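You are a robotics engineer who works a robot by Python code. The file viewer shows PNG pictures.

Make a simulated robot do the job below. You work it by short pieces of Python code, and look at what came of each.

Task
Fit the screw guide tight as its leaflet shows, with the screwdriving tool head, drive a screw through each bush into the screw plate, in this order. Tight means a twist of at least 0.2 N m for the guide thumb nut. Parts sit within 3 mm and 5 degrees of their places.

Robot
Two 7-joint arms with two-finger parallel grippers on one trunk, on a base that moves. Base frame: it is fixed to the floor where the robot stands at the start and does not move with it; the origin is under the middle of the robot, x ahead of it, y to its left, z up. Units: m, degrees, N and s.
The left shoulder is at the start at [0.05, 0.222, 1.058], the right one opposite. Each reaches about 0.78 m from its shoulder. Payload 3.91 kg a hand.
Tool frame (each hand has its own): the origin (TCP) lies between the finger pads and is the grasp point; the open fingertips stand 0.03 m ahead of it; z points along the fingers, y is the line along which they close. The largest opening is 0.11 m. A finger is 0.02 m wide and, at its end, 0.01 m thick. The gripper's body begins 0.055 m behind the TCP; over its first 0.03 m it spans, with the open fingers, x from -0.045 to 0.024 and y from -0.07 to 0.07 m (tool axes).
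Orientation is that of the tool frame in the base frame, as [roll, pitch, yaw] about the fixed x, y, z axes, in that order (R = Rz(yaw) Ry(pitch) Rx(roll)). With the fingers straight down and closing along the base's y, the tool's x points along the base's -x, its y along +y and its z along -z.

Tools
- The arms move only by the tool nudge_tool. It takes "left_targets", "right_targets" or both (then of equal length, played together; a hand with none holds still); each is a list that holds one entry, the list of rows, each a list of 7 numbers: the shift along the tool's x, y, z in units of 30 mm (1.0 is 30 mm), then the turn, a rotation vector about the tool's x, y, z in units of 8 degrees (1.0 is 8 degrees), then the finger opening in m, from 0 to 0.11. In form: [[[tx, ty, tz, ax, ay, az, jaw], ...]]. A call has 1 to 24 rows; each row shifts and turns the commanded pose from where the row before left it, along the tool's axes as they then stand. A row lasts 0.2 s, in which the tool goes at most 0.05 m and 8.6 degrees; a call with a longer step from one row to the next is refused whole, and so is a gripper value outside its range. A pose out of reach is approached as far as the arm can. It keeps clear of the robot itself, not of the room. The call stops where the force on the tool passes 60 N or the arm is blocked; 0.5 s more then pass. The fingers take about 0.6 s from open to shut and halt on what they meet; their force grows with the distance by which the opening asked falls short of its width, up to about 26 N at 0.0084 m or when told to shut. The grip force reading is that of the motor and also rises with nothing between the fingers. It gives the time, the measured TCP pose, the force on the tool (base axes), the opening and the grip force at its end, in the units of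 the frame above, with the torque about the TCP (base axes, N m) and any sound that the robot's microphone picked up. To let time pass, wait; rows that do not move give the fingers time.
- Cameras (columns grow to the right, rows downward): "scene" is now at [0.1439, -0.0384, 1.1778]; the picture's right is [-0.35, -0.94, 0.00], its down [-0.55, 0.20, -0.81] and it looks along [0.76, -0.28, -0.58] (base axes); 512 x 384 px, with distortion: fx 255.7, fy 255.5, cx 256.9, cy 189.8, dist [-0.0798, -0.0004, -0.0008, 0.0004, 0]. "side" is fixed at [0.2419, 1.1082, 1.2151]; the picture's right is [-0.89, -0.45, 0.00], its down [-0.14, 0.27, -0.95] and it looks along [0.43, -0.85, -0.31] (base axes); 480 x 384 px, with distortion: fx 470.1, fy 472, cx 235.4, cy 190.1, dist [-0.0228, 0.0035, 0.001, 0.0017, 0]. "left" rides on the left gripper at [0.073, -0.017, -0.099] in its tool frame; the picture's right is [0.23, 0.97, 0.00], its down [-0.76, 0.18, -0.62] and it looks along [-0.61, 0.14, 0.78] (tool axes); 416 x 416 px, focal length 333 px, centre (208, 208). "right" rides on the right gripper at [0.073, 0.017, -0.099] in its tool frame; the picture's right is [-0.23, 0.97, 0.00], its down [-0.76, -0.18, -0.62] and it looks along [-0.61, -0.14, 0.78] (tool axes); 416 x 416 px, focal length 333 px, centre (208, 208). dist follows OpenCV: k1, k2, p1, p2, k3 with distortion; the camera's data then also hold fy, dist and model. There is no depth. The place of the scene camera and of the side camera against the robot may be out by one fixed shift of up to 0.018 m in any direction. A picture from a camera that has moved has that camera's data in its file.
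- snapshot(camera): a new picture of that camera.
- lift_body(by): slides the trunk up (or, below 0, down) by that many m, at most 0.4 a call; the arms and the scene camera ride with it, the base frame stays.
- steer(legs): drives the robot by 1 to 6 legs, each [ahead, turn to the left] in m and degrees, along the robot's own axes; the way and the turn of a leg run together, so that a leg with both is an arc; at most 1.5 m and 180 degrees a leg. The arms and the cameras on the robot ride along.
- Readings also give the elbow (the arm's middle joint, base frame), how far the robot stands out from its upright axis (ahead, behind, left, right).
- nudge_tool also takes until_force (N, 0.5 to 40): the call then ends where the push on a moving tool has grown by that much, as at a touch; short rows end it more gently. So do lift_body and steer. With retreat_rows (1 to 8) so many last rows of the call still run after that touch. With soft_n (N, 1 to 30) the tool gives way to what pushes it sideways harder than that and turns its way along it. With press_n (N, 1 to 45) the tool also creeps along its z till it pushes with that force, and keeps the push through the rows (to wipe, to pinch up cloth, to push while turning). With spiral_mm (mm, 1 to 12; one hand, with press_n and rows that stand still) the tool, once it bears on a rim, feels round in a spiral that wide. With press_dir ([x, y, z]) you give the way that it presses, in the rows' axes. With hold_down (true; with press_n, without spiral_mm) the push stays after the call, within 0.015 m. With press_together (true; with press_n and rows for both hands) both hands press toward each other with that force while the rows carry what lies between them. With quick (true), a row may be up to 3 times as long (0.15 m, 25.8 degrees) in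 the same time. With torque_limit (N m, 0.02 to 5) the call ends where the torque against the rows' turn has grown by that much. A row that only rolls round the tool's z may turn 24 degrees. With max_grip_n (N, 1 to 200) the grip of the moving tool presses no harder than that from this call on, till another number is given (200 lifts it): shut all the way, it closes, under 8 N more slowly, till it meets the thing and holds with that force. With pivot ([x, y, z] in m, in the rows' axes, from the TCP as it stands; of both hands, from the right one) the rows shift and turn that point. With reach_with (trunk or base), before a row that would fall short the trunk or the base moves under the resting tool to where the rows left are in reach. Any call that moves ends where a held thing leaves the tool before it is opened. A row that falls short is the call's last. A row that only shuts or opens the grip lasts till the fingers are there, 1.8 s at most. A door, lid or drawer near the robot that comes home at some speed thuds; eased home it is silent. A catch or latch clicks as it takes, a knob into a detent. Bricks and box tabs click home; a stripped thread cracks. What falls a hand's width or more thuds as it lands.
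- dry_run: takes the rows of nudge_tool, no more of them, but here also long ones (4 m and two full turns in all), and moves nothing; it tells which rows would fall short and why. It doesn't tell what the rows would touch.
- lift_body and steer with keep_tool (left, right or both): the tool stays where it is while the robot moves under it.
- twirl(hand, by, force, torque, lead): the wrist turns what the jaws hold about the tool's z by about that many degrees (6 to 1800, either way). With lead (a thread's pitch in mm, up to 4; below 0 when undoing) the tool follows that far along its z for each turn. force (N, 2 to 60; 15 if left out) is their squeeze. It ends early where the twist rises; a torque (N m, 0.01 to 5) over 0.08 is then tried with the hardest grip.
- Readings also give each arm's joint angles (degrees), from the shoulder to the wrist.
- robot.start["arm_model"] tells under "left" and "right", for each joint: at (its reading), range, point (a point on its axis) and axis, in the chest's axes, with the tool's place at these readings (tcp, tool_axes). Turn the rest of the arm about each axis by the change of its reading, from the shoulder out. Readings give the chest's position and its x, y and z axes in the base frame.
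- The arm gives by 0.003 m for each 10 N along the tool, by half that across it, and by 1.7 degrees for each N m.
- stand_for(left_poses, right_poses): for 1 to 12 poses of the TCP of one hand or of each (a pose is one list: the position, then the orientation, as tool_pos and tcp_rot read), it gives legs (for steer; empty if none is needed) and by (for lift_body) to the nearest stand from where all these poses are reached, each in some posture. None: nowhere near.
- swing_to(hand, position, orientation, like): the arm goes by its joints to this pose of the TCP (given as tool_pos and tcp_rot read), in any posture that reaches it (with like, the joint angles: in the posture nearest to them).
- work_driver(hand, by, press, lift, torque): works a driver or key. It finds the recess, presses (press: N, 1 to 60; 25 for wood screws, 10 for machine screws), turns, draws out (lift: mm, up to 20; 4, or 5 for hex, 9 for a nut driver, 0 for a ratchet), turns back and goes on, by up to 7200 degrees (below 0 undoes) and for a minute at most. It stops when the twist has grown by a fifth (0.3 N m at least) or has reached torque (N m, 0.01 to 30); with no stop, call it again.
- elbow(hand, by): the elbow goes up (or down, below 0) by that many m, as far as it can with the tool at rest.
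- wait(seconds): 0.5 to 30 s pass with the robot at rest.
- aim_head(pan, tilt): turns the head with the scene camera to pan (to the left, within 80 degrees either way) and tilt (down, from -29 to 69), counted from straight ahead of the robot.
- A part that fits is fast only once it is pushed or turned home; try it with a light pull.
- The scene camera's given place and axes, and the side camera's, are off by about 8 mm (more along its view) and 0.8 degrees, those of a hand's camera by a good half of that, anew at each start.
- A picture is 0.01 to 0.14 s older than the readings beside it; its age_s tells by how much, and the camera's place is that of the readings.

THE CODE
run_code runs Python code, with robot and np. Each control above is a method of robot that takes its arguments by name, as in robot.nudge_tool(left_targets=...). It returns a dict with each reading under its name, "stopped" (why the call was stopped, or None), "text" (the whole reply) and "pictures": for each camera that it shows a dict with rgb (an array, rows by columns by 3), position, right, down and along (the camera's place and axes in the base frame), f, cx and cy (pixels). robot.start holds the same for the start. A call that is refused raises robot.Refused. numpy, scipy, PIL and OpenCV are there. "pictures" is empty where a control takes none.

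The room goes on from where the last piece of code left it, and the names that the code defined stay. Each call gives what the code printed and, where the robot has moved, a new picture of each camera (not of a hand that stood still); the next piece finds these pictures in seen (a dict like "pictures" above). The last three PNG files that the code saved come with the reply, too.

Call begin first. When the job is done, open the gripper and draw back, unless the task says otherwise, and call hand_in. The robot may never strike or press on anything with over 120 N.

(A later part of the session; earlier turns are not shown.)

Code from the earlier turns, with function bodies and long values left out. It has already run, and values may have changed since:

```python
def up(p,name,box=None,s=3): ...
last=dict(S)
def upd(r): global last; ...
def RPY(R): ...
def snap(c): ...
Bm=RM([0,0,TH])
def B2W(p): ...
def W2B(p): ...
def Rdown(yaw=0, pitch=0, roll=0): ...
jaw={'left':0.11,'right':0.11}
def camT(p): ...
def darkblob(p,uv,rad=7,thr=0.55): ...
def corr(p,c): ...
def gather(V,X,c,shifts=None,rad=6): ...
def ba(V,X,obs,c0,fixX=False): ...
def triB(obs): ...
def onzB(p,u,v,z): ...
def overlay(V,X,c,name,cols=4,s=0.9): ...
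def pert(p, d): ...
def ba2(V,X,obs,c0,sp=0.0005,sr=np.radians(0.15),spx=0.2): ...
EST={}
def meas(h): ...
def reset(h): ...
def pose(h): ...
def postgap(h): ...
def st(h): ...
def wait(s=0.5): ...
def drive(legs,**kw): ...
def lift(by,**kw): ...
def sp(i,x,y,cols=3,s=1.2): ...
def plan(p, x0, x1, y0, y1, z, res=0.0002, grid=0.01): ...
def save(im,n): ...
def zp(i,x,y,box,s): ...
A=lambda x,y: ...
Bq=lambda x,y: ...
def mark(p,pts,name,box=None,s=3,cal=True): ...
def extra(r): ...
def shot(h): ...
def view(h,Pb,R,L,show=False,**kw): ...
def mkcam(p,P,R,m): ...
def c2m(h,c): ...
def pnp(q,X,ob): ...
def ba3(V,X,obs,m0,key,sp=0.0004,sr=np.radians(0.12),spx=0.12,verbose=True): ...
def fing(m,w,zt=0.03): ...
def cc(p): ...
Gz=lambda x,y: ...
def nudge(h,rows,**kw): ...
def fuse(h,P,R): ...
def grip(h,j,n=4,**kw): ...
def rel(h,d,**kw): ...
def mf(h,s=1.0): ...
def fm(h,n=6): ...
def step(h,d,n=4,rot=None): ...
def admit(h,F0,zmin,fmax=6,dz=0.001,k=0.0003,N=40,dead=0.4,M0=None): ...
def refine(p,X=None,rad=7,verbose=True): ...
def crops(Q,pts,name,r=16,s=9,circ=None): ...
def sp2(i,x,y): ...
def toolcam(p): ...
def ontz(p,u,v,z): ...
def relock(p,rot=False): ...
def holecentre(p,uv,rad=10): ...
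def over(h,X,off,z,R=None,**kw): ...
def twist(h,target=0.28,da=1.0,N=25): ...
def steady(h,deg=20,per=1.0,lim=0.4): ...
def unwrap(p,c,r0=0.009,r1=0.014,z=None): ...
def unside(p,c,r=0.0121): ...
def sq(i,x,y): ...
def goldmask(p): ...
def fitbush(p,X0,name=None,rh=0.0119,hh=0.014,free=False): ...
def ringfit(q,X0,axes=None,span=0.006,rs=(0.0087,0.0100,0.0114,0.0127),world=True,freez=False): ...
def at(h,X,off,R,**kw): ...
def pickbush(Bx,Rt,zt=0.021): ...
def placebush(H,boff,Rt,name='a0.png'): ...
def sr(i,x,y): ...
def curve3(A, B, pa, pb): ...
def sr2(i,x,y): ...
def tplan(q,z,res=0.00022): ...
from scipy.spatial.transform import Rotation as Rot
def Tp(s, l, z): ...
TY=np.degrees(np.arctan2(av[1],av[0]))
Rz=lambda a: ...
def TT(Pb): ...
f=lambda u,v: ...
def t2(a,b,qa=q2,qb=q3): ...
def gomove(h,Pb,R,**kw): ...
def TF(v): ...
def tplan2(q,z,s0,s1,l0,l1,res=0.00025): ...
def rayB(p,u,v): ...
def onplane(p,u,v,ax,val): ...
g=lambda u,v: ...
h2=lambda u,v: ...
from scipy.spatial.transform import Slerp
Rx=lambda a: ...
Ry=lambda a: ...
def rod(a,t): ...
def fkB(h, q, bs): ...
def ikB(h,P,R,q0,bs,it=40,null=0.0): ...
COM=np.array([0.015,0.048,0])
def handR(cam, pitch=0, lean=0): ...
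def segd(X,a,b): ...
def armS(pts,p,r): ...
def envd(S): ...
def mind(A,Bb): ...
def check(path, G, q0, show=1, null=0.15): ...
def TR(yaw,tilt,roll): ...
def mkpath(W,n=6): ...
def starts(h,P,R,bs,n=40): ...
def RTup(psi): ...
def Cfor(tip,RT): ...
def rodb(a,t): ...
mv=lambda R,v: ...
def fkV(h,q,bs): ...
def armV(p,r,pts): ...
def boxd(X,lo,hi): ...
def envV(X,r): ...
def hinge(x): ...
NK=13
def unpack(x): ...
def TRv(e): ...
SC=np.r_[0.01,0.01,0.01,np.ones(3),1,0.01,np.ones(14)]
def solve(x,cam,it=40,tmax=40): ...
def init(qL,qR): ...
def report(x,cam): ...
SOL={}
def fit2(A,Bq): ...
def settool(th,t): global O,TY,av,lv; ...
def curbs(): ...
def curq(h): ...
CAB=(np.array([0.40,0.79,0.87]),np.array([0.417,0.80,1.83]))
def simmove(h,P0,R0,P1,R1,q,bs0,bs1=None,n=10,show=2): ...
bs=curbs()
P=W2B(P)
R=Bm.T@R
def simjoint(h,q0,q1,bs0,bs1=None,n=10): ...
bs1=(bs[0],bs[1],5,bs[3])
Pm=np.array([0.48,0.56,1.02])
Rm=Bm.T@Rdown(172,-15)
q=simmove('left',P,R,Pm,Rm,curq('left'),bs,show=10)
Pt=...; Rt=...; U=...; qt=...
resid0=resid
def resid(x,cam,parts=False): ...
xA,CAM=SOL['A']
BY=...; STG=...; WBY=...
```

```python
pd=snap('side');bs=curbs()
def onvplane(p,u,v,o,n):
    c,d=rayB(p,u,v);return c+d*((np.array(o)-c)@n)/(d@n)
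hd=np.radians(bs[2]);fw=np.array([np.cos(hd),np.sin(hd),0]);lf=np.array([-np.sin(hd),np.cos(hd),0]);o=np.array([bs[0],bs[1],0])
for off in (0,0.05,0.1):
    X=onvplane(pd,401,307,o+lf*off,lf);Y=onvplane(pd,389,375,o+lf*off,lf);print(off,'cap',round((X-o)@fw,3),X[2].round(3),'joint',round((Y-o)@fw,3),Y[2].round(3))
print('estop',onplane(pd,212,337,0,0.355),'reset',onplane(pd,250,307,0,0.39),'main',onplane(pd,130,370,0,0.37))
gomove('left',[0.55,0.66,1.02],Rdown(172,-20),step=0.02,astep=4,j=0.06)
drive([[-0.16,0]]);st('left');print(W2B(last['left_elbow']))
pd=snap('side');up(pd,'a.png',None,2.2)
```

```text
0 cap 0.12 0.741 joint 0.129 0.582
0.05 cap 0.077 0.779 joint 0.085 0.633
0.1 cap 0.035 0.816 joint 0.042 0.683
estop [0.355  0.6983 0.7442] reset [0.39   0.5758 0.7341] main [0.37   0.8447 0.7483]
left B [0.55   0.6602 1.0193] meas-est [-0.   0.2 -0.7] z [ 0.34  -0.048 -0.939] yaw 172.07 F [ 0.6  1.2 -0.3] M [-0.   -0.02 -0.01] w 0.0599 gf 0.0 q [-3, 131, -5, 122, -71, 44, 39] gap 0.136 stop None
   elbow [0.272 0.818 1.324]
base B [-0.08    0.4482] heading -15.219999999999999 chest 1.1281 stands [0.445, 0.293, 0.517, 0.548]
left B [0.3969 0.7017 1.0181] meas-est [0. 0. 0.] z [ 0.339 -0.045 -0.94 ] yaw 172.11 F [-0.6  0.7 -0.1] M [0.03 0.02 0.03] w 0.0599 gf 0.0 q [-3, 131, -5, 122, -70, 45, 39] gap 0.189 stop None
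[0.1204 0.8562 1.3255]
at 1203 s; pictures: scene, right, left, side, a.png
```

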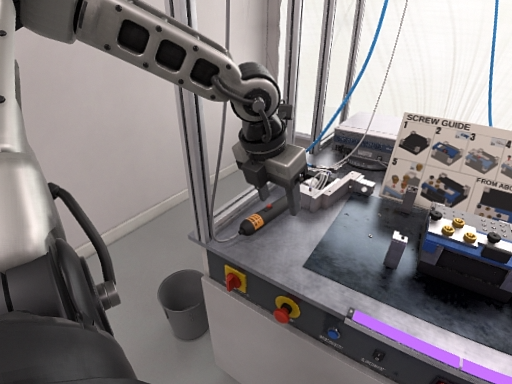

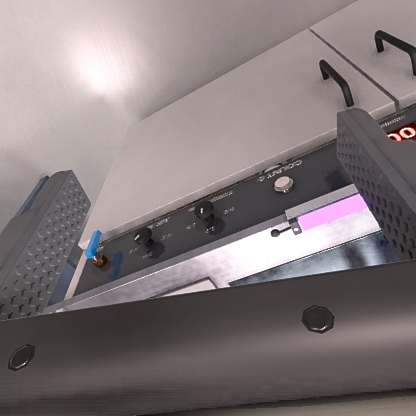

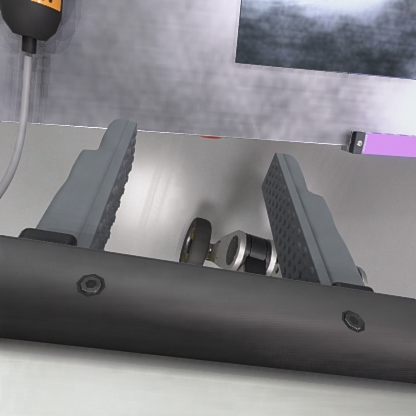

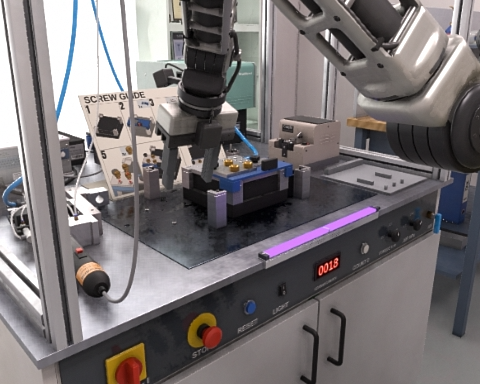

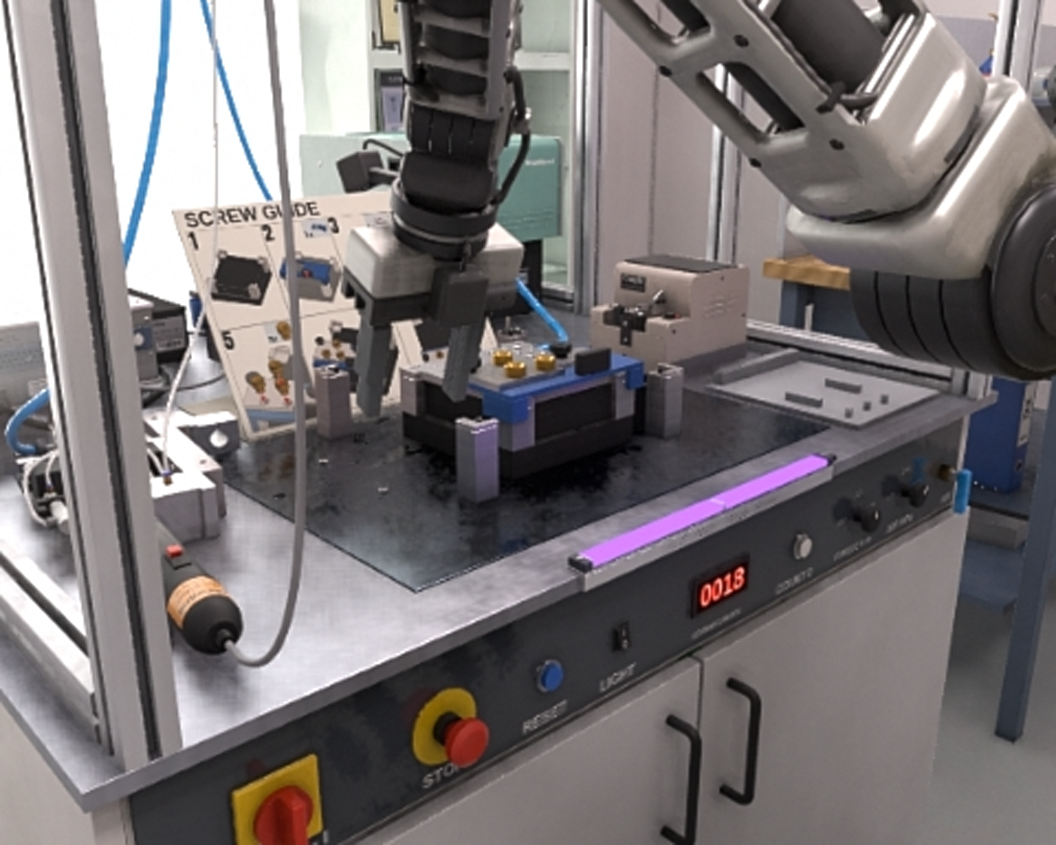

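```python
gomove('left',[0.36,0.58,1.04],Rdown(172,-15),step=0.02,astep=4)
bs=curbs();q=curq('left')
Pt=np.array([0.42,0.52,1.05]);Rt=Bm.T@Rdown(172,-15)
U=starts('left',Pt,Rt,bs,30)
qt=[u[1] for u in U if u[1][4]<0 and u[1][1]<90][0]
simjoint('left',q,qt,bs)
```

```text
left B [0.3596 0.5798 1.0406] meas-est [-0.4 -0.2  0.6] z [ 0.256 -0.036 -0.966] yaw 172.04 F [0.5 0.1 0.3] M [-0.04 -0.    0.  ] w 0.0599 gf 0.1 q [-22, 135, 29, 125, -69, 59, 62] gap 0.227 stop None
   elbow [0.177 0.821 1.324]
   [-22 135  29 125 -69  60  62] tcp [0.36 0.58 1.04] elb [0.18 0.82 1.32] env 0.171 cab 0.136
   [ -8 126  16 124 -71  62  63] tcp [0.38 0.64 1.06] elb [0.13 0.87 1.31] env 0.167 cab 0.083
   [  5 118   3 122 -72  65  63] tcp [0.39 0.69 1.07] elb [0.1  0.9  1.27] env 0.130 cab 0.045
   [ 19 109 -10 120 -74  68  63] tcp [0.39 0.72 1.05] elb [0.09 0.93 1.22] env 0.104 cab 0.003
   [ 33 100 -23 118 -76  70  64] tcp [0.39 0.72 1.03] elb [0.1  0.94 1.18] env 0.092 cab -0.002
   [ 46  91 -36 116 -77  73  64] tcp [0.4  0.69 1.02] elb [0.12 0.93 1.14] env 0.089 cab 0.020
   [ 60  83 -49 115 -79  76  65] tcp [0.4  0.65 1.01] elb [0.16 0.92 1.11] env 0.094 cab 0.027
   [ 74  74 -62 113 -81  78  65] tcp [0.41 0.6  1.01] elb [0.2  0.9  1.11] env 0.099 cab 0.041
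   [ 87  65 -75 111 -82  81  65] tcp [0.41 0.56 1.01] elb [0.24 0.87 1.13] env 0.098 cab 0.053
   [101  56 -87 109 -84  84  66] tcp [0.41 0.53 1.03] elb [0.26 0.83 1.16] env 0.087 cab 0.059
   [ 114   48 -100  107  -86   86   66] tcp [0.42 0.52 1.05] elb [0.27 0.8  1.21] env 0.096 cab 0.067
at 1205 s; pictures: scene, left, side
```

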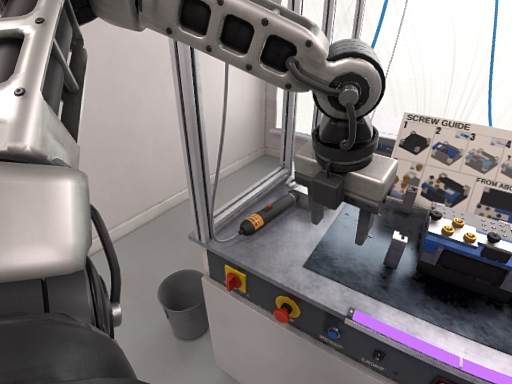

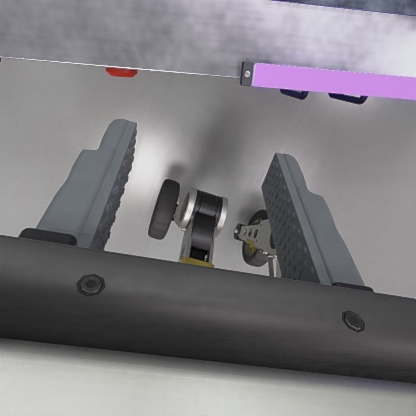

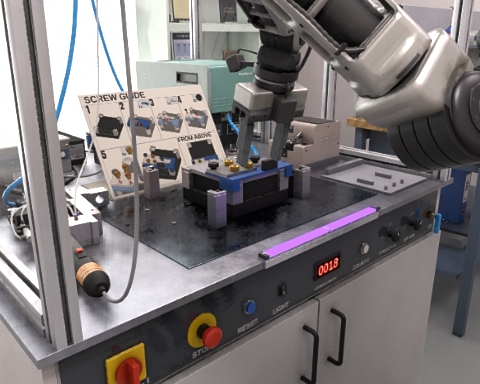

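```python
Pt=np.array([0.35,0.52,1.05])
U=starts('left',Pt,Rt,bs,30)
qt=[u[1] for u in U if u[1][4]<0 and u[1][1]<90][0];print(qt)
def swing(h,Pb,RB,like):
    r=upd(robot.swing_to(hand=h,position=[float(v) for v in B2W(Pb)],orientation=[float(v) for v in RPY(Bm@RB)],like=[float(v) for v in like]));extra(r);reset(h);st(h);print('   elbow',W2B(last[h+'_elbow']).round(3));return r
r=swing('left',Pt,Rt,qt)
```

```text
[117.995   50.6445 -99.6547 122.4454 -83.3149  87.8104  77.8579]
left B [0.3488 0.5198 1.0494] meas-est [0. 0. 0.] z [ 0.256 -0.037 -0.966] yaw 172.15 F [-0.1  0.9 -0.3] M [ 0.    0.   -0.04] w 0.0599 gf 0.0 q [113, 50, -95, 122, -84, 90, 78] gap 0.152 stop None
   elbow [0.268 0.811 1.21 ]
at 1210 s; pictures: scene, left, side
```

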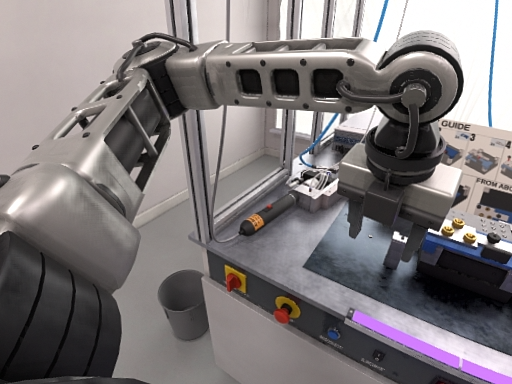

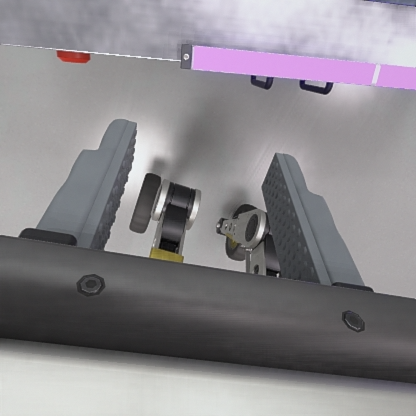

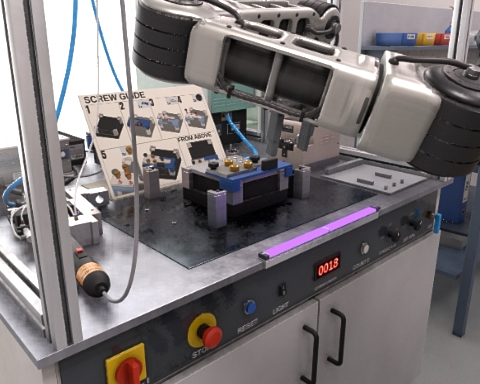

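```python
NKold=NK;xs=SOL[((56,75.5,-3),10)];g_,k_=unpack(xs)
NK=16
kn=np.zeros((NK,22))
src=[0,1,2,3,3,3,3,4,5,6,7,8,9,10,11,12]
for i,s_ in enumerate(src):
    kn[i]=k_[s_];hnew=[47,47,47,47,27,7,-13][i] if i<7 else -13
    d=hnew-k_[s_,6];c=np.array([8,45.]);kn[i,:2]=c+Rz(d)[:2,:2]@(k_[s_,:2]-c);kn[i,3]+=d;kn[i,6]=hnew
x0=np.r_[g_,kn.ravel()]
def resid(x,cam,parts=False):
    out=resid0(x,cam,True);g,k=unpack(x)
    out['fixstart']=np.stack([(k[...,0,0]-STG[0])*5,(k[...,0,1]-STG[1])*10,(k[...,0,3]-STG[2])*3,hinge(g[...,1]-10)*3,(g[...,0]-45)*10,(k[...,0,4])*5,k[...,0,5]*5,k[...,1,3]-k[...,0,3]],-1)
    out['start'][...,3]=0
    dh=np.diff(k[...,6],axis=-1);dq=np.diff(k[...,8:],axis=-2)
    out['phase']=np.concatenate([dh[...,:3]*3,dh[...,6:]*3,np.diff(dh[...,3:6],axis=-1),dq[...,3:6,:].reshape(x.shape[:-1]+(-1,))*2,np.diff(k[...,7],axis=-1)*5],-1)
    out['smooth'][...,3:6,:]*=0.2
    out['tilt']=np.stack([hinge(20-k[...,3,5])*0.2,hinge(10-k[...,3,4])*0.2],-1)
    if parts: return out
    return np.concatenate([v.reshape(x.shape[:-1]+(-1,)) for v in out.values()],-1)
STG=(57.5,75.5,-3)
xP,c,i=solve(x0,CAM,it=100,tmax=60);print(c,i);report(xP,CAM)
```

```text
141.14722870893502 10
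g [45.  10.1  5.7  0. ]
[[  57   75   83   -3    0    0   44  116   81   -1 -106   60 -102   69   18   70   19  -70   40   68  -83 -114]
 [  57   75   90   -3    0    0   44  116   89    1 -103   66  -98   76   20   74   24  -69   50   70  -91 -110]
 [  57   75   97   -9    3    9   44  117   98   -1 -102   68  -97   84   15   75   33  -63   65   74  -93  -99]
 [  57   75  105  -14    5   18   44  117  108   -1 -101   69  -96   91    8   76   39  -56   78   78  -93  -88]
 [  64   57  105  -34    5   18   25  117  109   -1 -101   69  -96   91    8   76   39  -56   78   78  -93  -88]
 [  65   38  105  -53    5   18    5  117  109   -1 -101   70  -96   91    8   76   39  -56   78   78  -93  -88]
 [  59   19  105  -73    5   18  -14  117  109   -1 -101   70  -96   91    7   76   39  -56   78   78  -93  -88]
 [  61   23  108  -80   11   25  -14  117  114    2 -103   70  -99   91   -6   72   38  -50   84   76  -88  -75]
 [  63   26  111  -85   19   32  -14  117  118    4 -105   69 -102   91  -19   67   35  -46   90   72  -83  -61]
 [  64   29  114  -90   28   37  -14  117  123    5 -107   69 -104   91  -31   63   31  -42   96   66  -78  -47]
 [  65   32  117  -93   38   42  -14  117  127    5 -109   69 -107   91  -44   60   26  -41  101   58  -72  -34]
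 [  65   35  120  -95   50   46  -14  117  132    4 -111   68 -110   91  -56   57   21  -40  104   49  -67  -20]
 [  65   37  124  -95   62   50  -15  117  136    3 -113   68 -113   91  -67   54   14  -41  107   38  -62   -6]
 [  64   39  127  -93   75   55  -15  117  139    1 -114   68 -115   92  -78   53    6  -42  107   26  -57    8]
 [  63   41  129  -69   90   81  -15  117  141   -2 -117   69 -118   92  -89   50   -2  -43  106   14  -52   23]
 [  63   41  120  -75   90   75  -15  117  137   -2 -122   82 -119   94  -74   38    2  -47  105    8  -40   22]]
{'leftp': 0.0, 'leftr': 0.0, 'leftlim': 0.5, 'leftsing': 0.0, 'leftvel': 24.1, 'lefttool': 0.0, 'leftenv': 0.0, 'rightp': 0.0, 'rightr': 0.0, 'rightlim': 0.1, 'rightsing': 0.0, 'rightvel': 43.6, 'righttool': 0.0, 'rightenv': 0.0, 'arms': 0.0, 'tleft': 6.7, 'tleaf': 0.0, 'tfix': 0.1, 'ttab': 0.0, 'body': 0.0, 'smooth': 55.5, 'chest': 0.0, 'start': 5.7, 'end': 0.1, 'g': 0.0, 'fixstart': 2.7, 'phase': 0.7, 'tilt': 1.0}
at 1210 s; pictures: none, as the robot has not moved
```

```python
gP,kP=unpack(xP);kP=kP*SC
GP={'left':(np.array([-0.087,0.0865,0.011]),handR(1,6,10)),'right':(np.array([0.111,0.002,0.011]),handR(1))}
def knotR(i,bs):
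    # tool pose of knot i, carried over to the stand bs
    k=kP[i];Rb=Rz(bs[2]-k[6]);C=np.array([bs[0],bs[1],bs[3]])+Rb@(k[:3]-np.array([0.08,0.45,k[7]]));return C,Rb@TR(*k[3:6])
def handpose(h,C,RT,G=None):
    G=G or GP;return C+RT@(G[h][0]-COM),RT@G[h][1]
r=lift(1.22-curbs()[3]);bs=curbs()
C,RT=knotR(0,bs)
for h in ('left','right'):
    Ph,Rh=handpose(h,C,RT);print(h,Ph.round(3))
Ph,Rh=handpose('right',C,RT);qR=ikB('right',Ph+[0,0,0.12],Rh,kP[0,15:22],bs)[0]
simjoint('right',curq('right'),qR,bs,n=5)
Pl,Rl=handpose('left',C,RT);qL=ikB('left',Pl+[0,0,0.12],Rl,kP[0,8:15],bs)[0]
simjoint('left',curq('left'),qL,bs,n=5)
```

```text
base B [-0.0806  0.4483] heading -15.219999999999999 chest 1.2178 stands [0.46, 0.293, 0.501, 0.548]
left [0.422 0.286 0.891]
right [0.439 0.072 0.891]
   [  94   65  -76  129  103 -102   66] tcp [0.17 0.14 1.11] elb [-0.02 -0.07  1.23] env 0.396 cab 0.617
   [  91   57  -74  113   96 -101   31] tcp [0.25 0.12 1.11] elb [ 0.02 -0.06  1.23] env 0.372 cab 0.611
   [  88   49  -73   98   90 -100   -4] tcp [0.32 0.11 1.11] elb [ 0.06 -0.04  1.22] env 0.346 cab 0.621
   [ 85  40 -71  82  84 -99 -39] tcp [0.38 0.09 1.09] elb [ 0.1  -0.01  1.2 ] env 0.294 cab 0.643
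   [ 82  32 -70  66  77 -98 -74] tcp [0.42 0.08 1.05] elb [0.13 0.02 1.19] env 0.244 cab 0.669
   [  79   24  -68   50   71  -97 -109] tcp [0.44 0.07 1.01] elb [0.15 0.05 1.17] env 0.196 cab 0.659
   [115  51 -97 122 -84  89  78] tcp [0.35 0.52 1.14] elb [0.26 0.81 1.3 ] env 0.094 cab 0.082
   [111  41 -97 112 -86  87  66] tcp [0.38 0.48 1.12] elb [0.29 0.77 1.3 ] env 0.105 cab 0.058
   [107  31 -98 101 -88  86  55] tcp [0.41 0.43 1.1 ] elb [0.31 0.72 1.29] env 0.136 cab 0.061
   [102  22 -99  90 -90  84  43] tcp [0.42 0.38 1.07] elb [0.32 0.67 1.28] env 0.179 cab 0.091
   [ 98  12 -99  79 -93  82  31] tcp [0.43 0.33 1.04] elb [0.32 0.62 1.26] env 0.212 cab 0.134
   [  94    3 -100   68  -95   80   19] tcp [0.42 0.29 1.01] elb [0.31 0.57 1.23] env 0.187 cab 0.183
at 1212 s; pictures: scene, right, left, side
```

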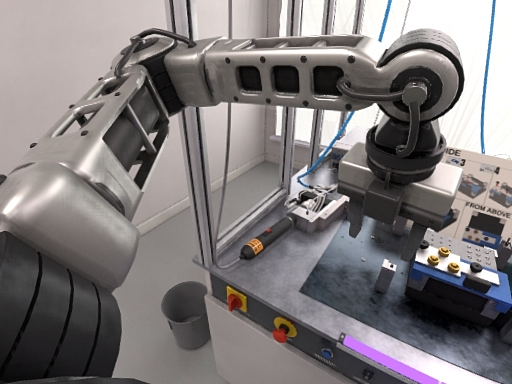

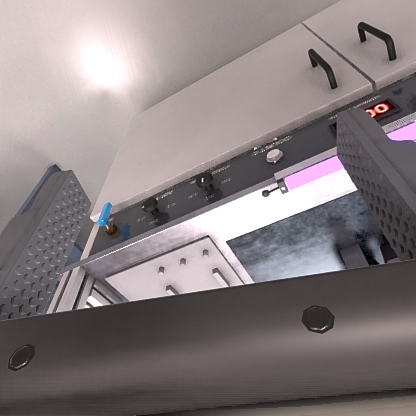

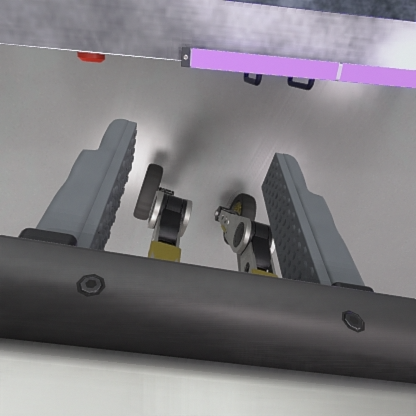

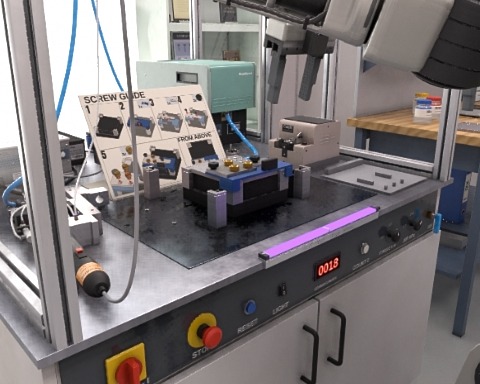

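```python
r=swing('right',Ph+[0,0,0.12],Rh,qR);assert not r['stopped']
r=swing('left',Pl+[0,0,0.12],Rl,qL);assert not r['stopped']
gomove('right',Ph,Bm@Rh,j=0.03,step=0.02);gomove('left',Pl,Bm@Rl,j=0.04,step=0.02)
HH=('left','right')
def rows2(C0,R0,C1,R1,n):
    # rigid motion of a body from (C0,R0) to (C1,R1) (bench frame), applied to both commanded hand poses
    sl=Slerp([0,1],Rot.from_matrix([R0,R1]));out={};end={}
    ts=np.arange(1,n+1)/n
    if n>=6: 
        w=np.ones(n);w[0]=w[-1]=0.35;w[1]=w[-2]=0.7;ts=np.cumsum(w)/w.sum();ts[-1]=1
    for h in HH:
        P,R=pose(h);P=W2B(P);R=Bm.T@R;pr=R0.T@(P-C0);Rr=R0.T@R;rows=[]
        for t in ts:
            Rt=sl(t).as_matrix();Pn=np.array(C0)*(1-t)+np.array(C1)*t+Rt@pr;Rn=Rt@Rr
            rows.append([float(v) for v in [*(R.T@(Pn-P)/0.03),*(Rot.from_matrix(R.T@Rn).as_rotvec(degrees=True)/8),jaw[h]]]);P,R=Pn,Rn
        out[h]=rows;end[h]=(B2W(P),Bm@R)
    return out,end
def dry2(rows):
    return robot.dry_run(left_targets=[rows['left']],right_targets=[rows['right']])['text']
def nudge2(rows,end,**kw):
    r=upd(robot.nudge_tool(left_targets=[rows['left']],right_targets=[rows['right']],**kw));extra(r)
    if r['stopped']: reset('left');reset('right')
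    else:
        for h in HH: EST[h]=end[h]
    return r
def move2(C0,R0,C1,R1,step=0.012,astep=2.5,still=0,**kw):
    a=np.degrees(Rot.from_matrix(R0.T@R1).magnitude());n=int(np.clip(np.ceil(max(np.linalg.norm(np.array(C1)-C0)/step,a/astep)),1,24-still))
    rows,end=rows2(np.array(C0),R0,np.array(C1),R1,n)
    d=dry2(rows)
    if 'every row is in reach' not in d: raise Exception(d)
    for h in HH: rows[h]+=[[0,0,0,0,0,0,float(jaw[h])]]*still
    return nudge2(rows,end,**kw)
LOG=[]
def logrow(i,r):
    e={h:W2B(meas(h)[0]-pose(h)[0])*1000 for h in HH};a={h:np.degrees(Rot.from_matrix(meas(h)[1]@pose(h)[1].T).magnitude()) for h in HH}
    print(i,'t',last['t'],'L',curq('left').round(0).astype(int),'R',curq('right').round(0).astype(int),'eL',e['left'].round(1),'eR',e['right'].round(1),'ang %.1f %.1f'%(a['left'],a['right']),'chest %.3f'%last['chest position'][2],r['stopped'])
    LOG.append((i,curq('left'),curq('right')))
seq=[0,1,2,3,7,8,9,10,11,12,13,14,15];bsR=bs
for a,b in zip(seq[:-1],seq[1:]):
    r=move2(*knotR(a,bsR),*knotR(b,bsR));logrow(b,r)
    if r['stopped']: break
```

```text
right B [0.438  0.0701 1.0112] meas-est [0. 0. 0.] z [-0.002  0.001 -1.   ] yaw 117.28 F [ 0.2 -0.2  0. ] M [0.01 0.01 0.  ] w 0.1102 gf 0.1 q [79, 23, -68, 49, 71, -97, -109] gap 0.309 stop None
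   elbow [0.154 0.052 1.172]
left B [0.4219 0.2859 1.0113] meas-est [0. 0. 0.] z [ 0.202 -0.009 -0.979] yaw 117.50 F [-0.1 -0.5  0.3] M [-0.02 -0.01 -0.02] w 0.0599 gf 0.0 q [93, 2, -100, 67, -94, 79, 18] gap 0.339 stop None
   elbow [0.316 0.564 1.234]
right B [0.4387 0.0724 0.8913] meas-est [ 0.1  0.7 -0. ] z [ 0.001 -0.    -1.   ] yaw 117.58 F [-0.3  0.5 -0.8] M [-0.02  0.02 -0.01] w 0.0469 gf 0.1 q [69, 18, -69, 39, 66, -83, -114] gap 0.312 stop None
   elbow [0.153 0.075 1.125]
left B [0.4224 0.2855 0.8906] meas-est [ 0.1 -0.8 -0.7] z [ 0.201 -0.017 -0.979] yaw 117.57 F [-0.6 -0.8  0.2] M [ 0.01 -0.03 -0.02] w 0.0399 gf 0.0 q [81, 0, -106, 60, -101, 68, 18] gap 0.352 stop None
   elbow [0.306 0.551 1.168]
1 t 1223.3 L [  89    2 -103   67  -98   75   20] R [  73   24  -66   50   68  -92 -110] eL [0.1 1.1 0.8] eR [ 1.1 -0.1 -0. ] ang 0.3 0.4 chest 1.218 None
2 t 1225.2 L [  98    0 -101   68  -97   84   15] R [  74   32  -60   65   72  -94 -100] eL [-0.6  1.2  2.9] eR [-0.4  0.9 -0.7] ang 0.1 0.2 chest 1.218 None
3 t 1226.9 L [ 108   -1 -100   70  -97   91    8] R [ 74  38 -53  78  76 -95 -88] eL [-1.5  1.  -0.2] eR [-0.2  0.7  0.3] ang 0.1 0.3 chest 1.218 None
7 t 1228.4 L [ 113    2 -102   70 -100   91   -6] R [ 72  38 -50  84  76 -88 -75] eL [ 1.5 -0.1  0.8] eR [0.8 0.3 0.1] ang 0.3 0.3 chest 1.221 None
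8 t 1230.4 L [ 117    4 -103   69 -103   92  -19] R [ 68  36 -48  90  73 -81 -61] eL [ 0.9 -0.2 -0.1] eR [-0.6  0.5 -1.6] ang 0.2 0.2 chest 1.221 None
9 t 1231.9 L [ 122    5 -105   69 -106   92  -32] R [ 66  33 -46  96  68 -75 -46] eL [0.7 0.5 1.3] eR [ 0.3  0.1 -0.1] ang 0.3 0.2 chest 1.221 None
10 t 1233.5 L [ 126    6 -107   68 -108   92  -44] R [ 62  29 -45 101  60 -69 -32] eL [ 0.5 -0.3  1.1] eR [ 0.1  0.9 -0.5] ang 0.3 0.3 chest 1.221 None
11 t 1235.0 L [ 131    5 -109   68 -111   92  -56] R [ 60  24 -45 104  50 -63 -17] eL [0.6 1.2 0.2] eR [0.  0.1 0.2] ang 0.3 0.4 chest 1.218 None
12 t 1236.7 L [ 135    3 -112   68 -114   92  -67] R [ 56  16 -44 106  39 -59  -4] eL [0.6 0.1 1.4] eR [ 1.7  0.2 -1.4] ang 0.3 0.4 chest 1.218 None
13 t 1238.3 L [ 139    1 -114   68 -116   92  -79] R [ 53   6 -42 107  26 -57   8] eL [0.8 1.2 0.8] eR [ 0.4  0.5 -0.9] ang 0.3 0.1 chest 1.218 None
14 t 1240.0 L [ 141   -2 -117   69 -117   92  -89] R [ 48  -4 -41 106  14 -53  18] eL [0.5 0.3 0.8] eR [ 0.3  0.6 -0.7] ang 0.1 0.2 chest 1.218 None
15 t 1242.0 L [ 136   -1 -120   81 -120   95  -75] R [ 36  -1 -44 105   9 -40  17] eL [0.8 1.9 1.5] eR [ 0.7  1.6 -0.8] ang 0.2 0.3 chest 1.218 None
at 1242 s; pictures: scene, right, left, side
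```

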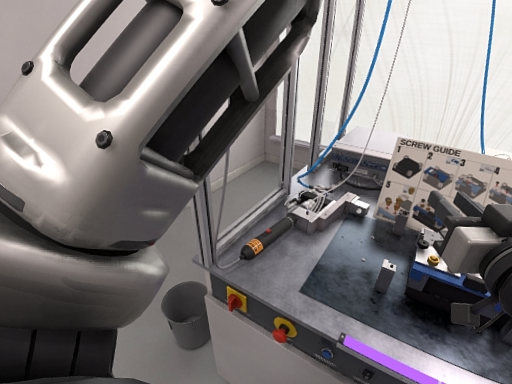

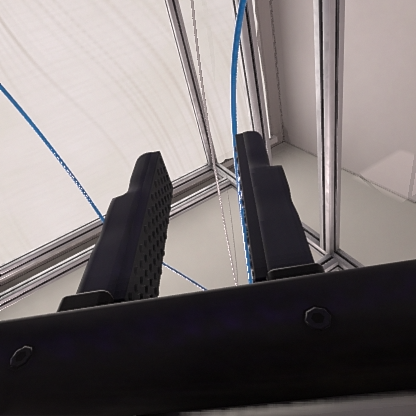

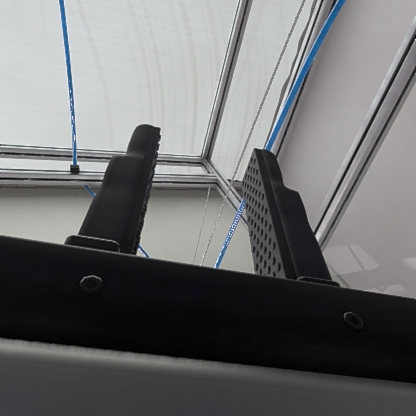

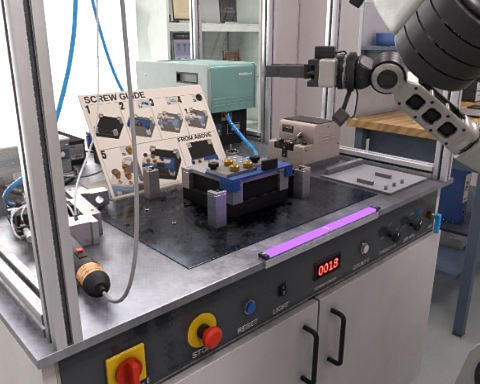

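```python
sq=seq[::-1]
for a,b in zip(sq[:-1],sq[1:]):
    r=move2(*knotR(a,bsR),*knotR(b,bsR));logrow(b,r)
    if r['stopped']: break
```

```text
14 t 1244.1 L [ 141   -2 -117   68 -117   92  -90] R [ 48  -5 -40 106  14 -53  18] eL [0.5 0.5 1.7] eR [-0.9  0.3 -0.6] ang 0.1 0.3 chest 1.218 None
13 t 1245.6 L [ 139    1 -114   68 -116   92  -79] R [ 53   6 -42 107  26 -57   8] eL [0.7 1.2 2.3] eR [-0.3  0.8 -1.2] ang 0.2 0.3 chest 1.218 None
12 t 1247.3 L [ 135    4 -112   68 -114   92  -68] R [ 56  16 -43 106  39 -60  -4] eL [0.9 0.7 0.8] eR [ 0.  -0.4 -0.5] ang 0.4 0.1 chest 1.218 None
11 t 1248.9 L [ 131    5 -109   68 -111   92  -57] R [ 60  23 -45 104  50 -63 -17] eL [ 0.4 -0.6  1.1] eR [ 0.1  1.5 -0.6] ang 0.4 0.3 chest 1.218 None
10 t 1250.7 L [ 126    6 -107   68 -109   92  -44] R [ 63  29 -46 101  61 -68 -32] eL [ 1.  -0.1  0.4] eR [-0.5  1.3  0.1] ang 0.3 0.2 chest 1.218 None
9 t 1252.4 L [ 122    5 -105   69 -106   92  -32] R [ 66  33 -47  96  68 -74 -46] eL [1.4 0.5 0.8] eR [ 0.3  0.9 -0.1] ang 0.1 0.3 chest 1.218 None
8 t 1253.7 L [ 117    4 -103   69 -104   92  -19] R [ 69  36 -49  90  74 -81 -61] eL [-0.6 -0.4 -0.3] eR [ 0.7  1.  -0.9] ang 0.1 0.4 chest 1.218 None
7 t 1255.2 L [ 112    2 -101   69 -101   92   -6] R [ 72  38 -51  84  76 -88 -75] eL [1.1 0.9 1.1] eR [ 1.4  0.9 -0.1] ang 0.3 0.3 chest 1.218 None
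3 t 1256.6 L [107   0 -99  70 -98  91   8] R [ 74  38 -54  77  76 -94 -88] eL [0.6 1.6 1.7] eR [1.2 1.2 0.1] ang 0.2 0.1 chest 1.218 None
2 t 1258.5 L [  97    0 -100   67  -98   84   14] R [  73   32  -60   65   72  -94 -100] eL [1.9 0.3 0.5] eR [ 0.9 -0.2 -0.8] ang 0.3 0.2 chest 1.218 None
1 t 1260.2 L [  88    2 -102   66  -99   75   19] R [  73   23  -66   49   66  -92 -111] eL [1.1 1.5 0.3] eR [ 1.7  1.2 -0.2] ang 0.3 0.4 chest 1.221 None
0 t 1261.8 L [  81   -1 -106   60 -103   69   18] R [  68   18  -66   40   64  -84 -114] eL [0.6 0.7 1.9] eR [-0.4  1.9 -0.6] ang 0.3 0.2 chest 1.220 None
at 1262 s; pictures: scene, right, left, side
```

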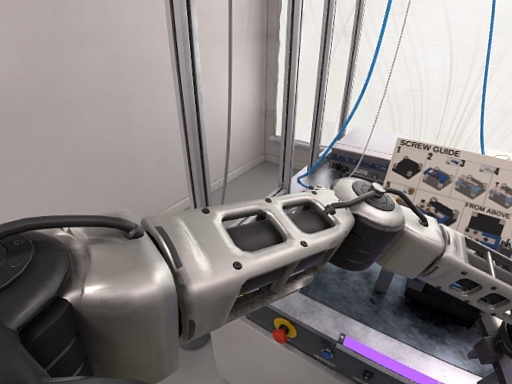

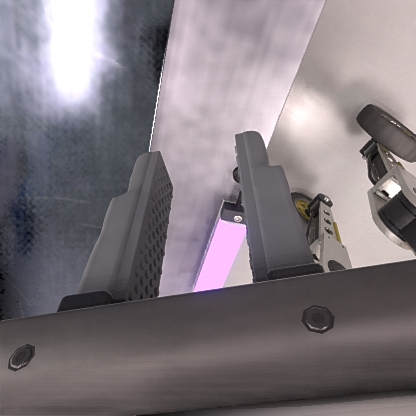

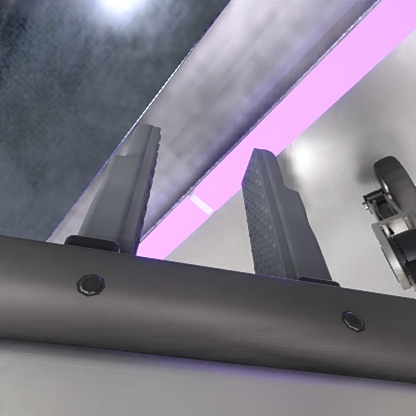

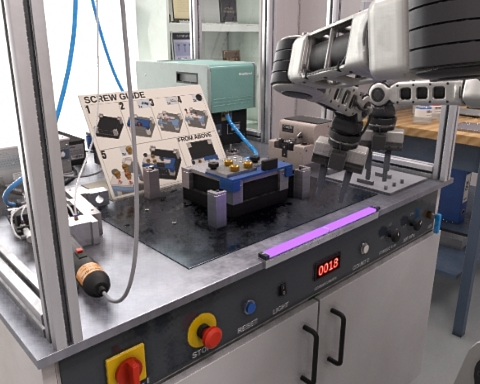

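```python
P,R=pose('right');gomove('right',W2B(P)+[0,0,0.16],R)
P,R=pose('left');gomove('left',W2B(P)+[0,0,0.18],R)
P,R=pose('right');gomove('right',[0.30,0.03,1.09],R)
gomove('left',[0.38,0.42,1.09],Rdown(157,-20))
drive([[0,15.2]])
x,y,hd=last['robot x, y, heading'];d=0.076-W2B([x,y,0])[0];print(d)
drive([[float(d),0]])
st('left');st('right');print(W2B(last['left_elbow']),W2B(last['right_elbow']))
```

```text
right B [0.4388 0.0728 1.0511] meas-est [ 0.2  0.9 -0.5] z [ 0.003 -0.001 -1.   ] yaw 117.55 F [ 1.  -0.4 -0.6] M [0.   0.02 0.  ] w 0.0302 gf 0.1 q [81, 23, -64, 50, 69, -101, -109] gap 0.309 stop None
   elbow [0.157 0.053 1.186]
left B [0.4225 0.2856 1.0707] meas-est [0.3 0.1 0.1] z [ 0.202 -0.016 -0.979] yaw 117.60 F [ 0.7 -0.4 -0.2] M [-0.01 -0.   -0.04] w 0.0399 gf 0.1 q [98, 2, -95, 67, -92, 85, 17] gap 0.338 stop None
   elbow [0.314 0.568 1.262]
right B [0.3002 0.0303 1.0901] meas-est [0.5 0.9 0.3] z [ 0.003 -0.002 -1.   ] yaw 117.50 F [ 0.4 -0.5 -0.3] M [-0.04  0.05  0.02] w 0.0302 gf 0.2 q [79, 53, -64, 91, 84, -106, -96] gap 0.289 stop None
   elbow [ 0.032 -0.047  1.198]
left B [0.3804 0.4203 1.09  ] meas-est [1.1 0.9 0.2] z [ 0.314 -0.136 -0.94 ] yaw 156.95 F [-0.4 -0.4  0.2] M [-0.01 -0.    0.  ] w 0.0399 gf 0.1 q [102, 35, -94, 112, -98, 80, 70] gap 0.18 stop None
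   elbow [0.31  0.737 1.276]
base B [-0.0791  0.4516] heading 0.28000000000000114 chest 1.2232 stands [0.533, 0.293, 0.436, 0.521]
0.15506698085866608
base B [0.0733 0.4509] heading 0.28000000000000114 chest 1.2227 stands [0.534, 0.293, 0.436, 0.521]
left B [0.5261 0.5425 1.089 ] meas-est [0. 0. 0.] z [ 0.337 -0.046 -0.94 ] yaw 172.55 F [-0.2 -0.5 -0.3] M [0.02 0.03 0.02] w 0.0399 gf 0.1 q [102, 35, -94, 112, -98, 81, 70] gap 0.069 stop None
right B [0.552  0.1468 1.0908] meas-est [0. 0. 0.] z [ 0.006  0.001 -1.   ] yaw 133.18 F [ 0.2 -0.8 -0.8] M [-0.01  0.01  0.02] w 0.0302 gf 0.1 q [80, 53, -66, 91, 84, -106, -97] gap 0.252 stop None
[0.3727 0.8269 1.2733] [ 0.3148 -0.002   1.2002]
at 1272 s; pictures: scene, right, left, side
```

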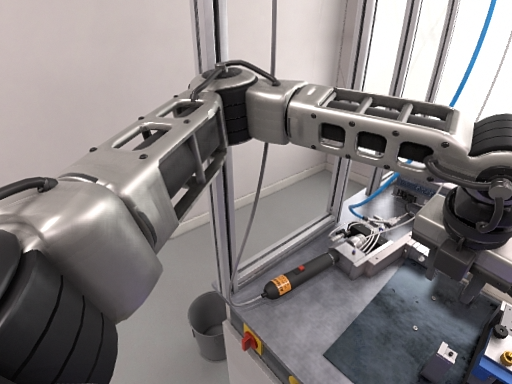

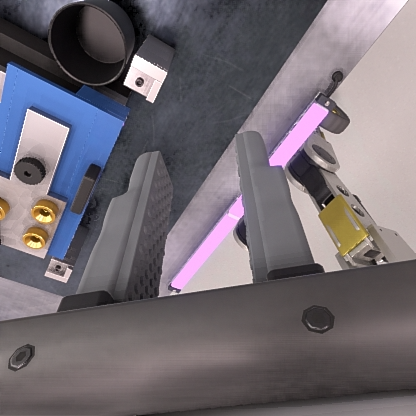

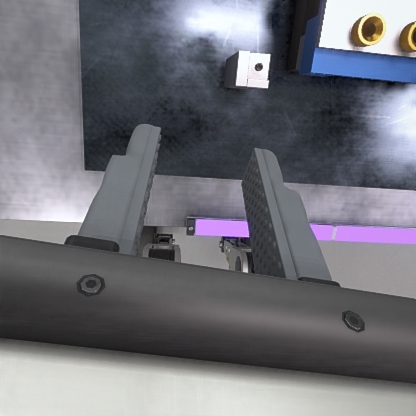

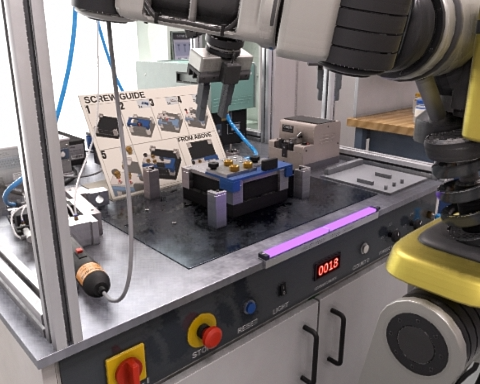

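```python
bs=curbs();P,R=pose('left');P=W2B(P);R=Bm.T@R
Pa=np.array([0.68,0.56,1.03]);Ra=Bm.T@Rdown(172.6,-25)
q=simmove('left',P,R,Pa,Ra,curq('left'),bs,show=3,n=9)
for hd in (12,18):
    print('heading',hd)
    bs1=(bs[0],bs[1],hd,1.12);q1=simmove('left',Pa,Ra,Pa,Ra,q,bs,bs1,n=6,show=3)
    Pb_=Tp(-75,55,0.94);Rb_=Bm.T@Rdown(TY+180,-36);q1=simmove('left',Pa,Ra,Pb_,Rb_,q1,bs1,n=8)
    Pc=Tp(-57.5,62,0.836);Rc=Bm.T@Rdown(TY+180,-38);q1=simmove('left',Pb_,Rb_,Pc,Rc,q1,bs1,n=4)
    Pd=Pc+[-0.10,0,0];print(' drag');q1=simmove('left',Pc,Rc,Pd,Rc,q1,bs1,n=4)
    bs2=(bs[0],bs[1],38,1.12);print(' turn');q1=simmove('left',Pd,Rc,Pd,Rc,q1,bs1,bs2,n=4)
    print(' drag');q1=simmove('left',Pd,Rc,Pd+[-0.095,0,0],Rc,q1,bs2,n=4)
```

```text
[  99   32  -97  102 -102   76   64] 0.000 elb [0.38 0.82 1.26] env 0.017 cab -0.040
   [  96   29  -98   90 -104   71   57] 0.000 elb [0.39 0.8  1.25] env 0.032 cab -0.046
   [  92   24  -98   76 -105   66   48] 0.000 elb [0.4  0.78 1.23] env 0.054 cab -0.048
heading 12
   [  96   15  -95   67 -100   70   42] 0.000 elb [0.39 0.76 1.2 ] env 0.070 cab -0.027
   [100   3 -91  55 -95  74  33] 0.000 elb [0.37 0.74 1.17] env 0.099 cab 0.005
   [ 98  13 -92  63 -98  69  33] 0.000 elb [0.36 0.79 1.16] env 0.056 cab -0.022
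   [  95   21  -93   68 -100   64   30] 0.000 elb [0.34 0.82 1.14] env 0.030 cab -0.042
   [  92   28  -93   69 -101   58   26] 0.000 elb [0.32 0.86 1.13] env 0.014 cab -0.026
   [  89   34  -93   68 -101   52   19] 0.000 elb [0.3  0.88 1.11] env -0.007 cab -0.004
   [  83   31  -94   63 -103   45   18] 0.000 elb [0.31 0.87 1.09] env -0.002 cab -0.005
   [  77   27  -94   55 -102   38   14] 0.000 elb [0.32 0.85 1.06] env 0.008 cab -0.012
 drag
   [  79   38  -98   74 -113   38   29] 0.000 elb [0.28 0.89 1.07] env -0.006 cab -0.001
   [  79   47  -99   89 -122   40   39] 0.000 elb [0.25 0.92 1.07] env -0.001 cab -0.008
 turn
   [  79   26  -99   73 -112   39   27] 0.000 elb [0.23 0.89 1.06] env 0.015 cab -0.019
   [  77    3  -96   52 -101   39    8] 0.000 elb [0.21 0.83 1.05] env 0.032 cab -0.035
 drag
   [  79   14 -100   71 -110   39   22] 0.000 elb [0.17 0.87 1.06] env 0.032 cab -0.035
   [  80   22 -102   86 -118   39   32] 0.000 elb [0.14 0.9  1.07] env 0.032 cab -0.037
heading 18
   [ 96   9 -94  62 -99  70  39] 0.000 elb [0.38 0.75 1.2 ] env 0.081 cab -0.014
   [100  -8 -90  42 -94  74  26] 0.000 elb [0.35 0.71 1.17] env 0.133 cab 0.041
   [ 97   2 -91  52 -96  68  27] 0.000 elb [0.34 0.76 1.16] env 0.085 cab 0.003
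   [ 94  10 -92  58 -98  63  25] 0.000 elb [0.33 0.8  1.14] env 0.056 cab -0.027
   [ 91  17 -92  59 -99  58  20] 0.000 elb [0.31 0.83 1.13] env 0.035 cab -0.036
   [ 88  22 -91  58 -98  52  13] 0.000 elb [0.29 0.86 1.11] env 0.010 cab -0.018
   [ 82  20 -92  52 -99  45  10] 0.000 elb [0.3  0.84 1.08] env 0.016 cab -0.019
   [ 76  15 -91  42 -98  39   4] 0.000 elb [0.31 0.82 1.05] env 0.030 cab -0.030
 drag
   [  78   28  -97   66 -108   39   22] 0.000 elb [0.27 0.87 1.06] env 0.005 cab -0.009
   [  79   37  -99   82 -118   40   34] 0.000 elb [0.24 0.91 1.07] env 0.006 cab -0.013
 turn
   [  79   21  -98   69 -110   39   23] 0.000 elb [0.22 0.88 1.06] env 0.020 cab -0.022
   [  77    3  -96   52 -101   39    8] 0.000 elb [0.21 0.83 1.05] env 0.032 cab -0.035
 drag
   [  79   14 -100   71 -110   39   22] 0.000 elb [0.17 0.87 1.06] env 0.032 cab -0.035
   [  80   22 -101   86 -118   40   31] 0.000 elb [0.14 0.9  1.07] env 0.032 cab -0.037
at 1272 s; pictures: none, as the robot has not moved
```

```python
gomove('left',[0.66,0.54,1.03],Rdown(172.6,-25),step=0.02)
drive([[0,16.5]],keep_tool='left');st('left');st('right')
r=lift(1.13-curbs()[3],keep_tool='left');st('left');st('right')
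r=upd(robot.elbow(hand='left',by=0.09));extra(r);st('left');print(W2B(last['left_elbow']))
bs1=curbs();P,R=pose('left');P=W2B(P);R=Bm.T@R
q1=simmove('left',P,R,Pb_,Rb_,curq('left'),bs1,n=8)
q1=simmove('left',Pb_,Rb_,Pc,Rc,q1,bs1,n=4)
Pd=Pc+[-0.10,0,0];print(' drag');q1=simmove('left',Pc,Rc,Pd,Rc,q1,bs1,n=4)
bs2=(bs1[0],bs1[1],38,bs1[3]);print(' turn');q1=simmove('left',Pd,Rc,Pd,Rc,q1,bs1,bs2,n=4)
print(' drag');q1=simmove('left',Pd,Rc,Pd+[-0.095,0,0],Rc,q1,bs2,n=4)
```

```text
left B [0.6599 0.5406 1.0304] meas-est [-0.1  0.6  0.5] z [ 0.418 -0.055 -0.907] yaw 172.57 F [-0.1  0.3  0.4] M [-0.   -0.02 -0.03] w 0.0399 gf 0.0 q [92, 24, -97, 81, -106, 68, 53] gap 0.115 stop None
   elbow [0.405 0.778 1.231]
base B [0.0807 0.4503] heading 16.58 chest 1.229 stands [0.63, 0.293, 0.293, 0.521]
left B [0.6594 0.5409 1.031 ] meas-est [0. 0. 0.] z [ 0.418 -0.061 -0.906] yaw 172.25 F [-0.4 -1.2 -0.3] M [ 0.02 -0.   -0.02] w 0.0399 gf 0.1 q [89, -2, -94, 56, -103, 65, 38] gap 0.168 stop None
right B [0.619  0.2939 1.0893] meas-est [0. 0. 0.] z [ 0.003  0.002 -1.   ] yaw 149.88 F [0.1 1.1 0. ] M [ 0.02  0.01 -0.04] w 0.0302 gf 0.1 q [79, 53, -65, 92, 84, -105, -97] gap 0.326 stop None
base B [0.0808 0.4503] heading 16.58 chest 1.1293 stands [0.63, 0.293, 0.293, 0.521]
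left B [0.6583 0.5402 1.0321] meas-est [0. 0. 0.] z [ 0.418 -0.06  -0.906] yaw 172.35 F [ 0.8 -0.3 -0.5] M [0.02 0.01 0.02] w 0.0399 gf 0.0 q [98, -2, -89, 54, -96, 74, 35] gap 0.173 stop None
right B [0.6199 0.2942 0.9914] meas-est [0. 0. 0.] z [ 0.003  0.002 -1.   ] yaw 149.88 F [-0.1  0.5 -0.3] M [ 0.   -0.01 -0.02] w 0.0302 gf 0.2 q [80, 53, -66, 91, 84, -105, -97] gap 0.326 stop None
left B [0.6583 0.5402 1.0321] meas-est [ 0.9  2.1 -0.5] z [ 0.418 -0.06  -0.906] yaw 172.35 F [-0.3  0.5  0. ] M [-0.01  0.01  0.  ] w 0.0399 gf 0.1 q [119, -10, -131, 54, -49, 52, 27] gap 0.22 stop None
[0.3291 0.6861 1.2578]
   [ 119   -3 -135   62  -53   44   27] 0.000 elb [0.33 0.72 1.26] env 0.123 cab 0.040
   [ 116    4 -138   65  -55   38   23] 0.000 elb [0.32 0.76 1.25] env 0.092 cab 0.006
   [ 113   10 -139   64  -57   33   17] 0.000 elb [0.32 0.8  1.23] env 0.062 cab -0.032
   [ 107   16 -137   60  -57   30    8] 0.000 elb [0.31 0.83 1.2 ] env 0.028 cab -0.027
   [  99   15 -136   54  -58   25    6] 0.000 elb [0.32 0.82 1.16] env 0.031 cab -0.035
   [  89   12 -132   44  -57   23   -1] 0.000 elb [0.33 0.81 1.11] env 0.032 cab -0.044
 drag
   [ 100   17 -145   67  -73   12   25] 0.000 elb [0.31 0.83 1.16] env 0.023 cab -0.029
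   [ 116   14 -145   89  -15   -5  -21] 0.618 elb [0.3  0.82 1.24] env 0.060 cab -0.024
 turn
   [ 105    2 -145   71  -35    5   -3] 0.305 elb [0.28 0.8  1.19] env 0.063 cab -0.034
   [  93   -6 -138   51  -50   19   -4] 0.000 elb [0.24 0.8  1.13] env 0.032 cab -0.034
 drag
   [ 102   -2 -145   70  -65    8   18] 0.025 elb [0.23 0.82 1.18] env 0.037 cab -0.039
   [ 112   -3 -145   87  -23   -5  -16] 0.345 elb [0.22 0.81 1.23] env 0.089 cab -0.004
at 1281 s; pictures: scene, right, left, side
```

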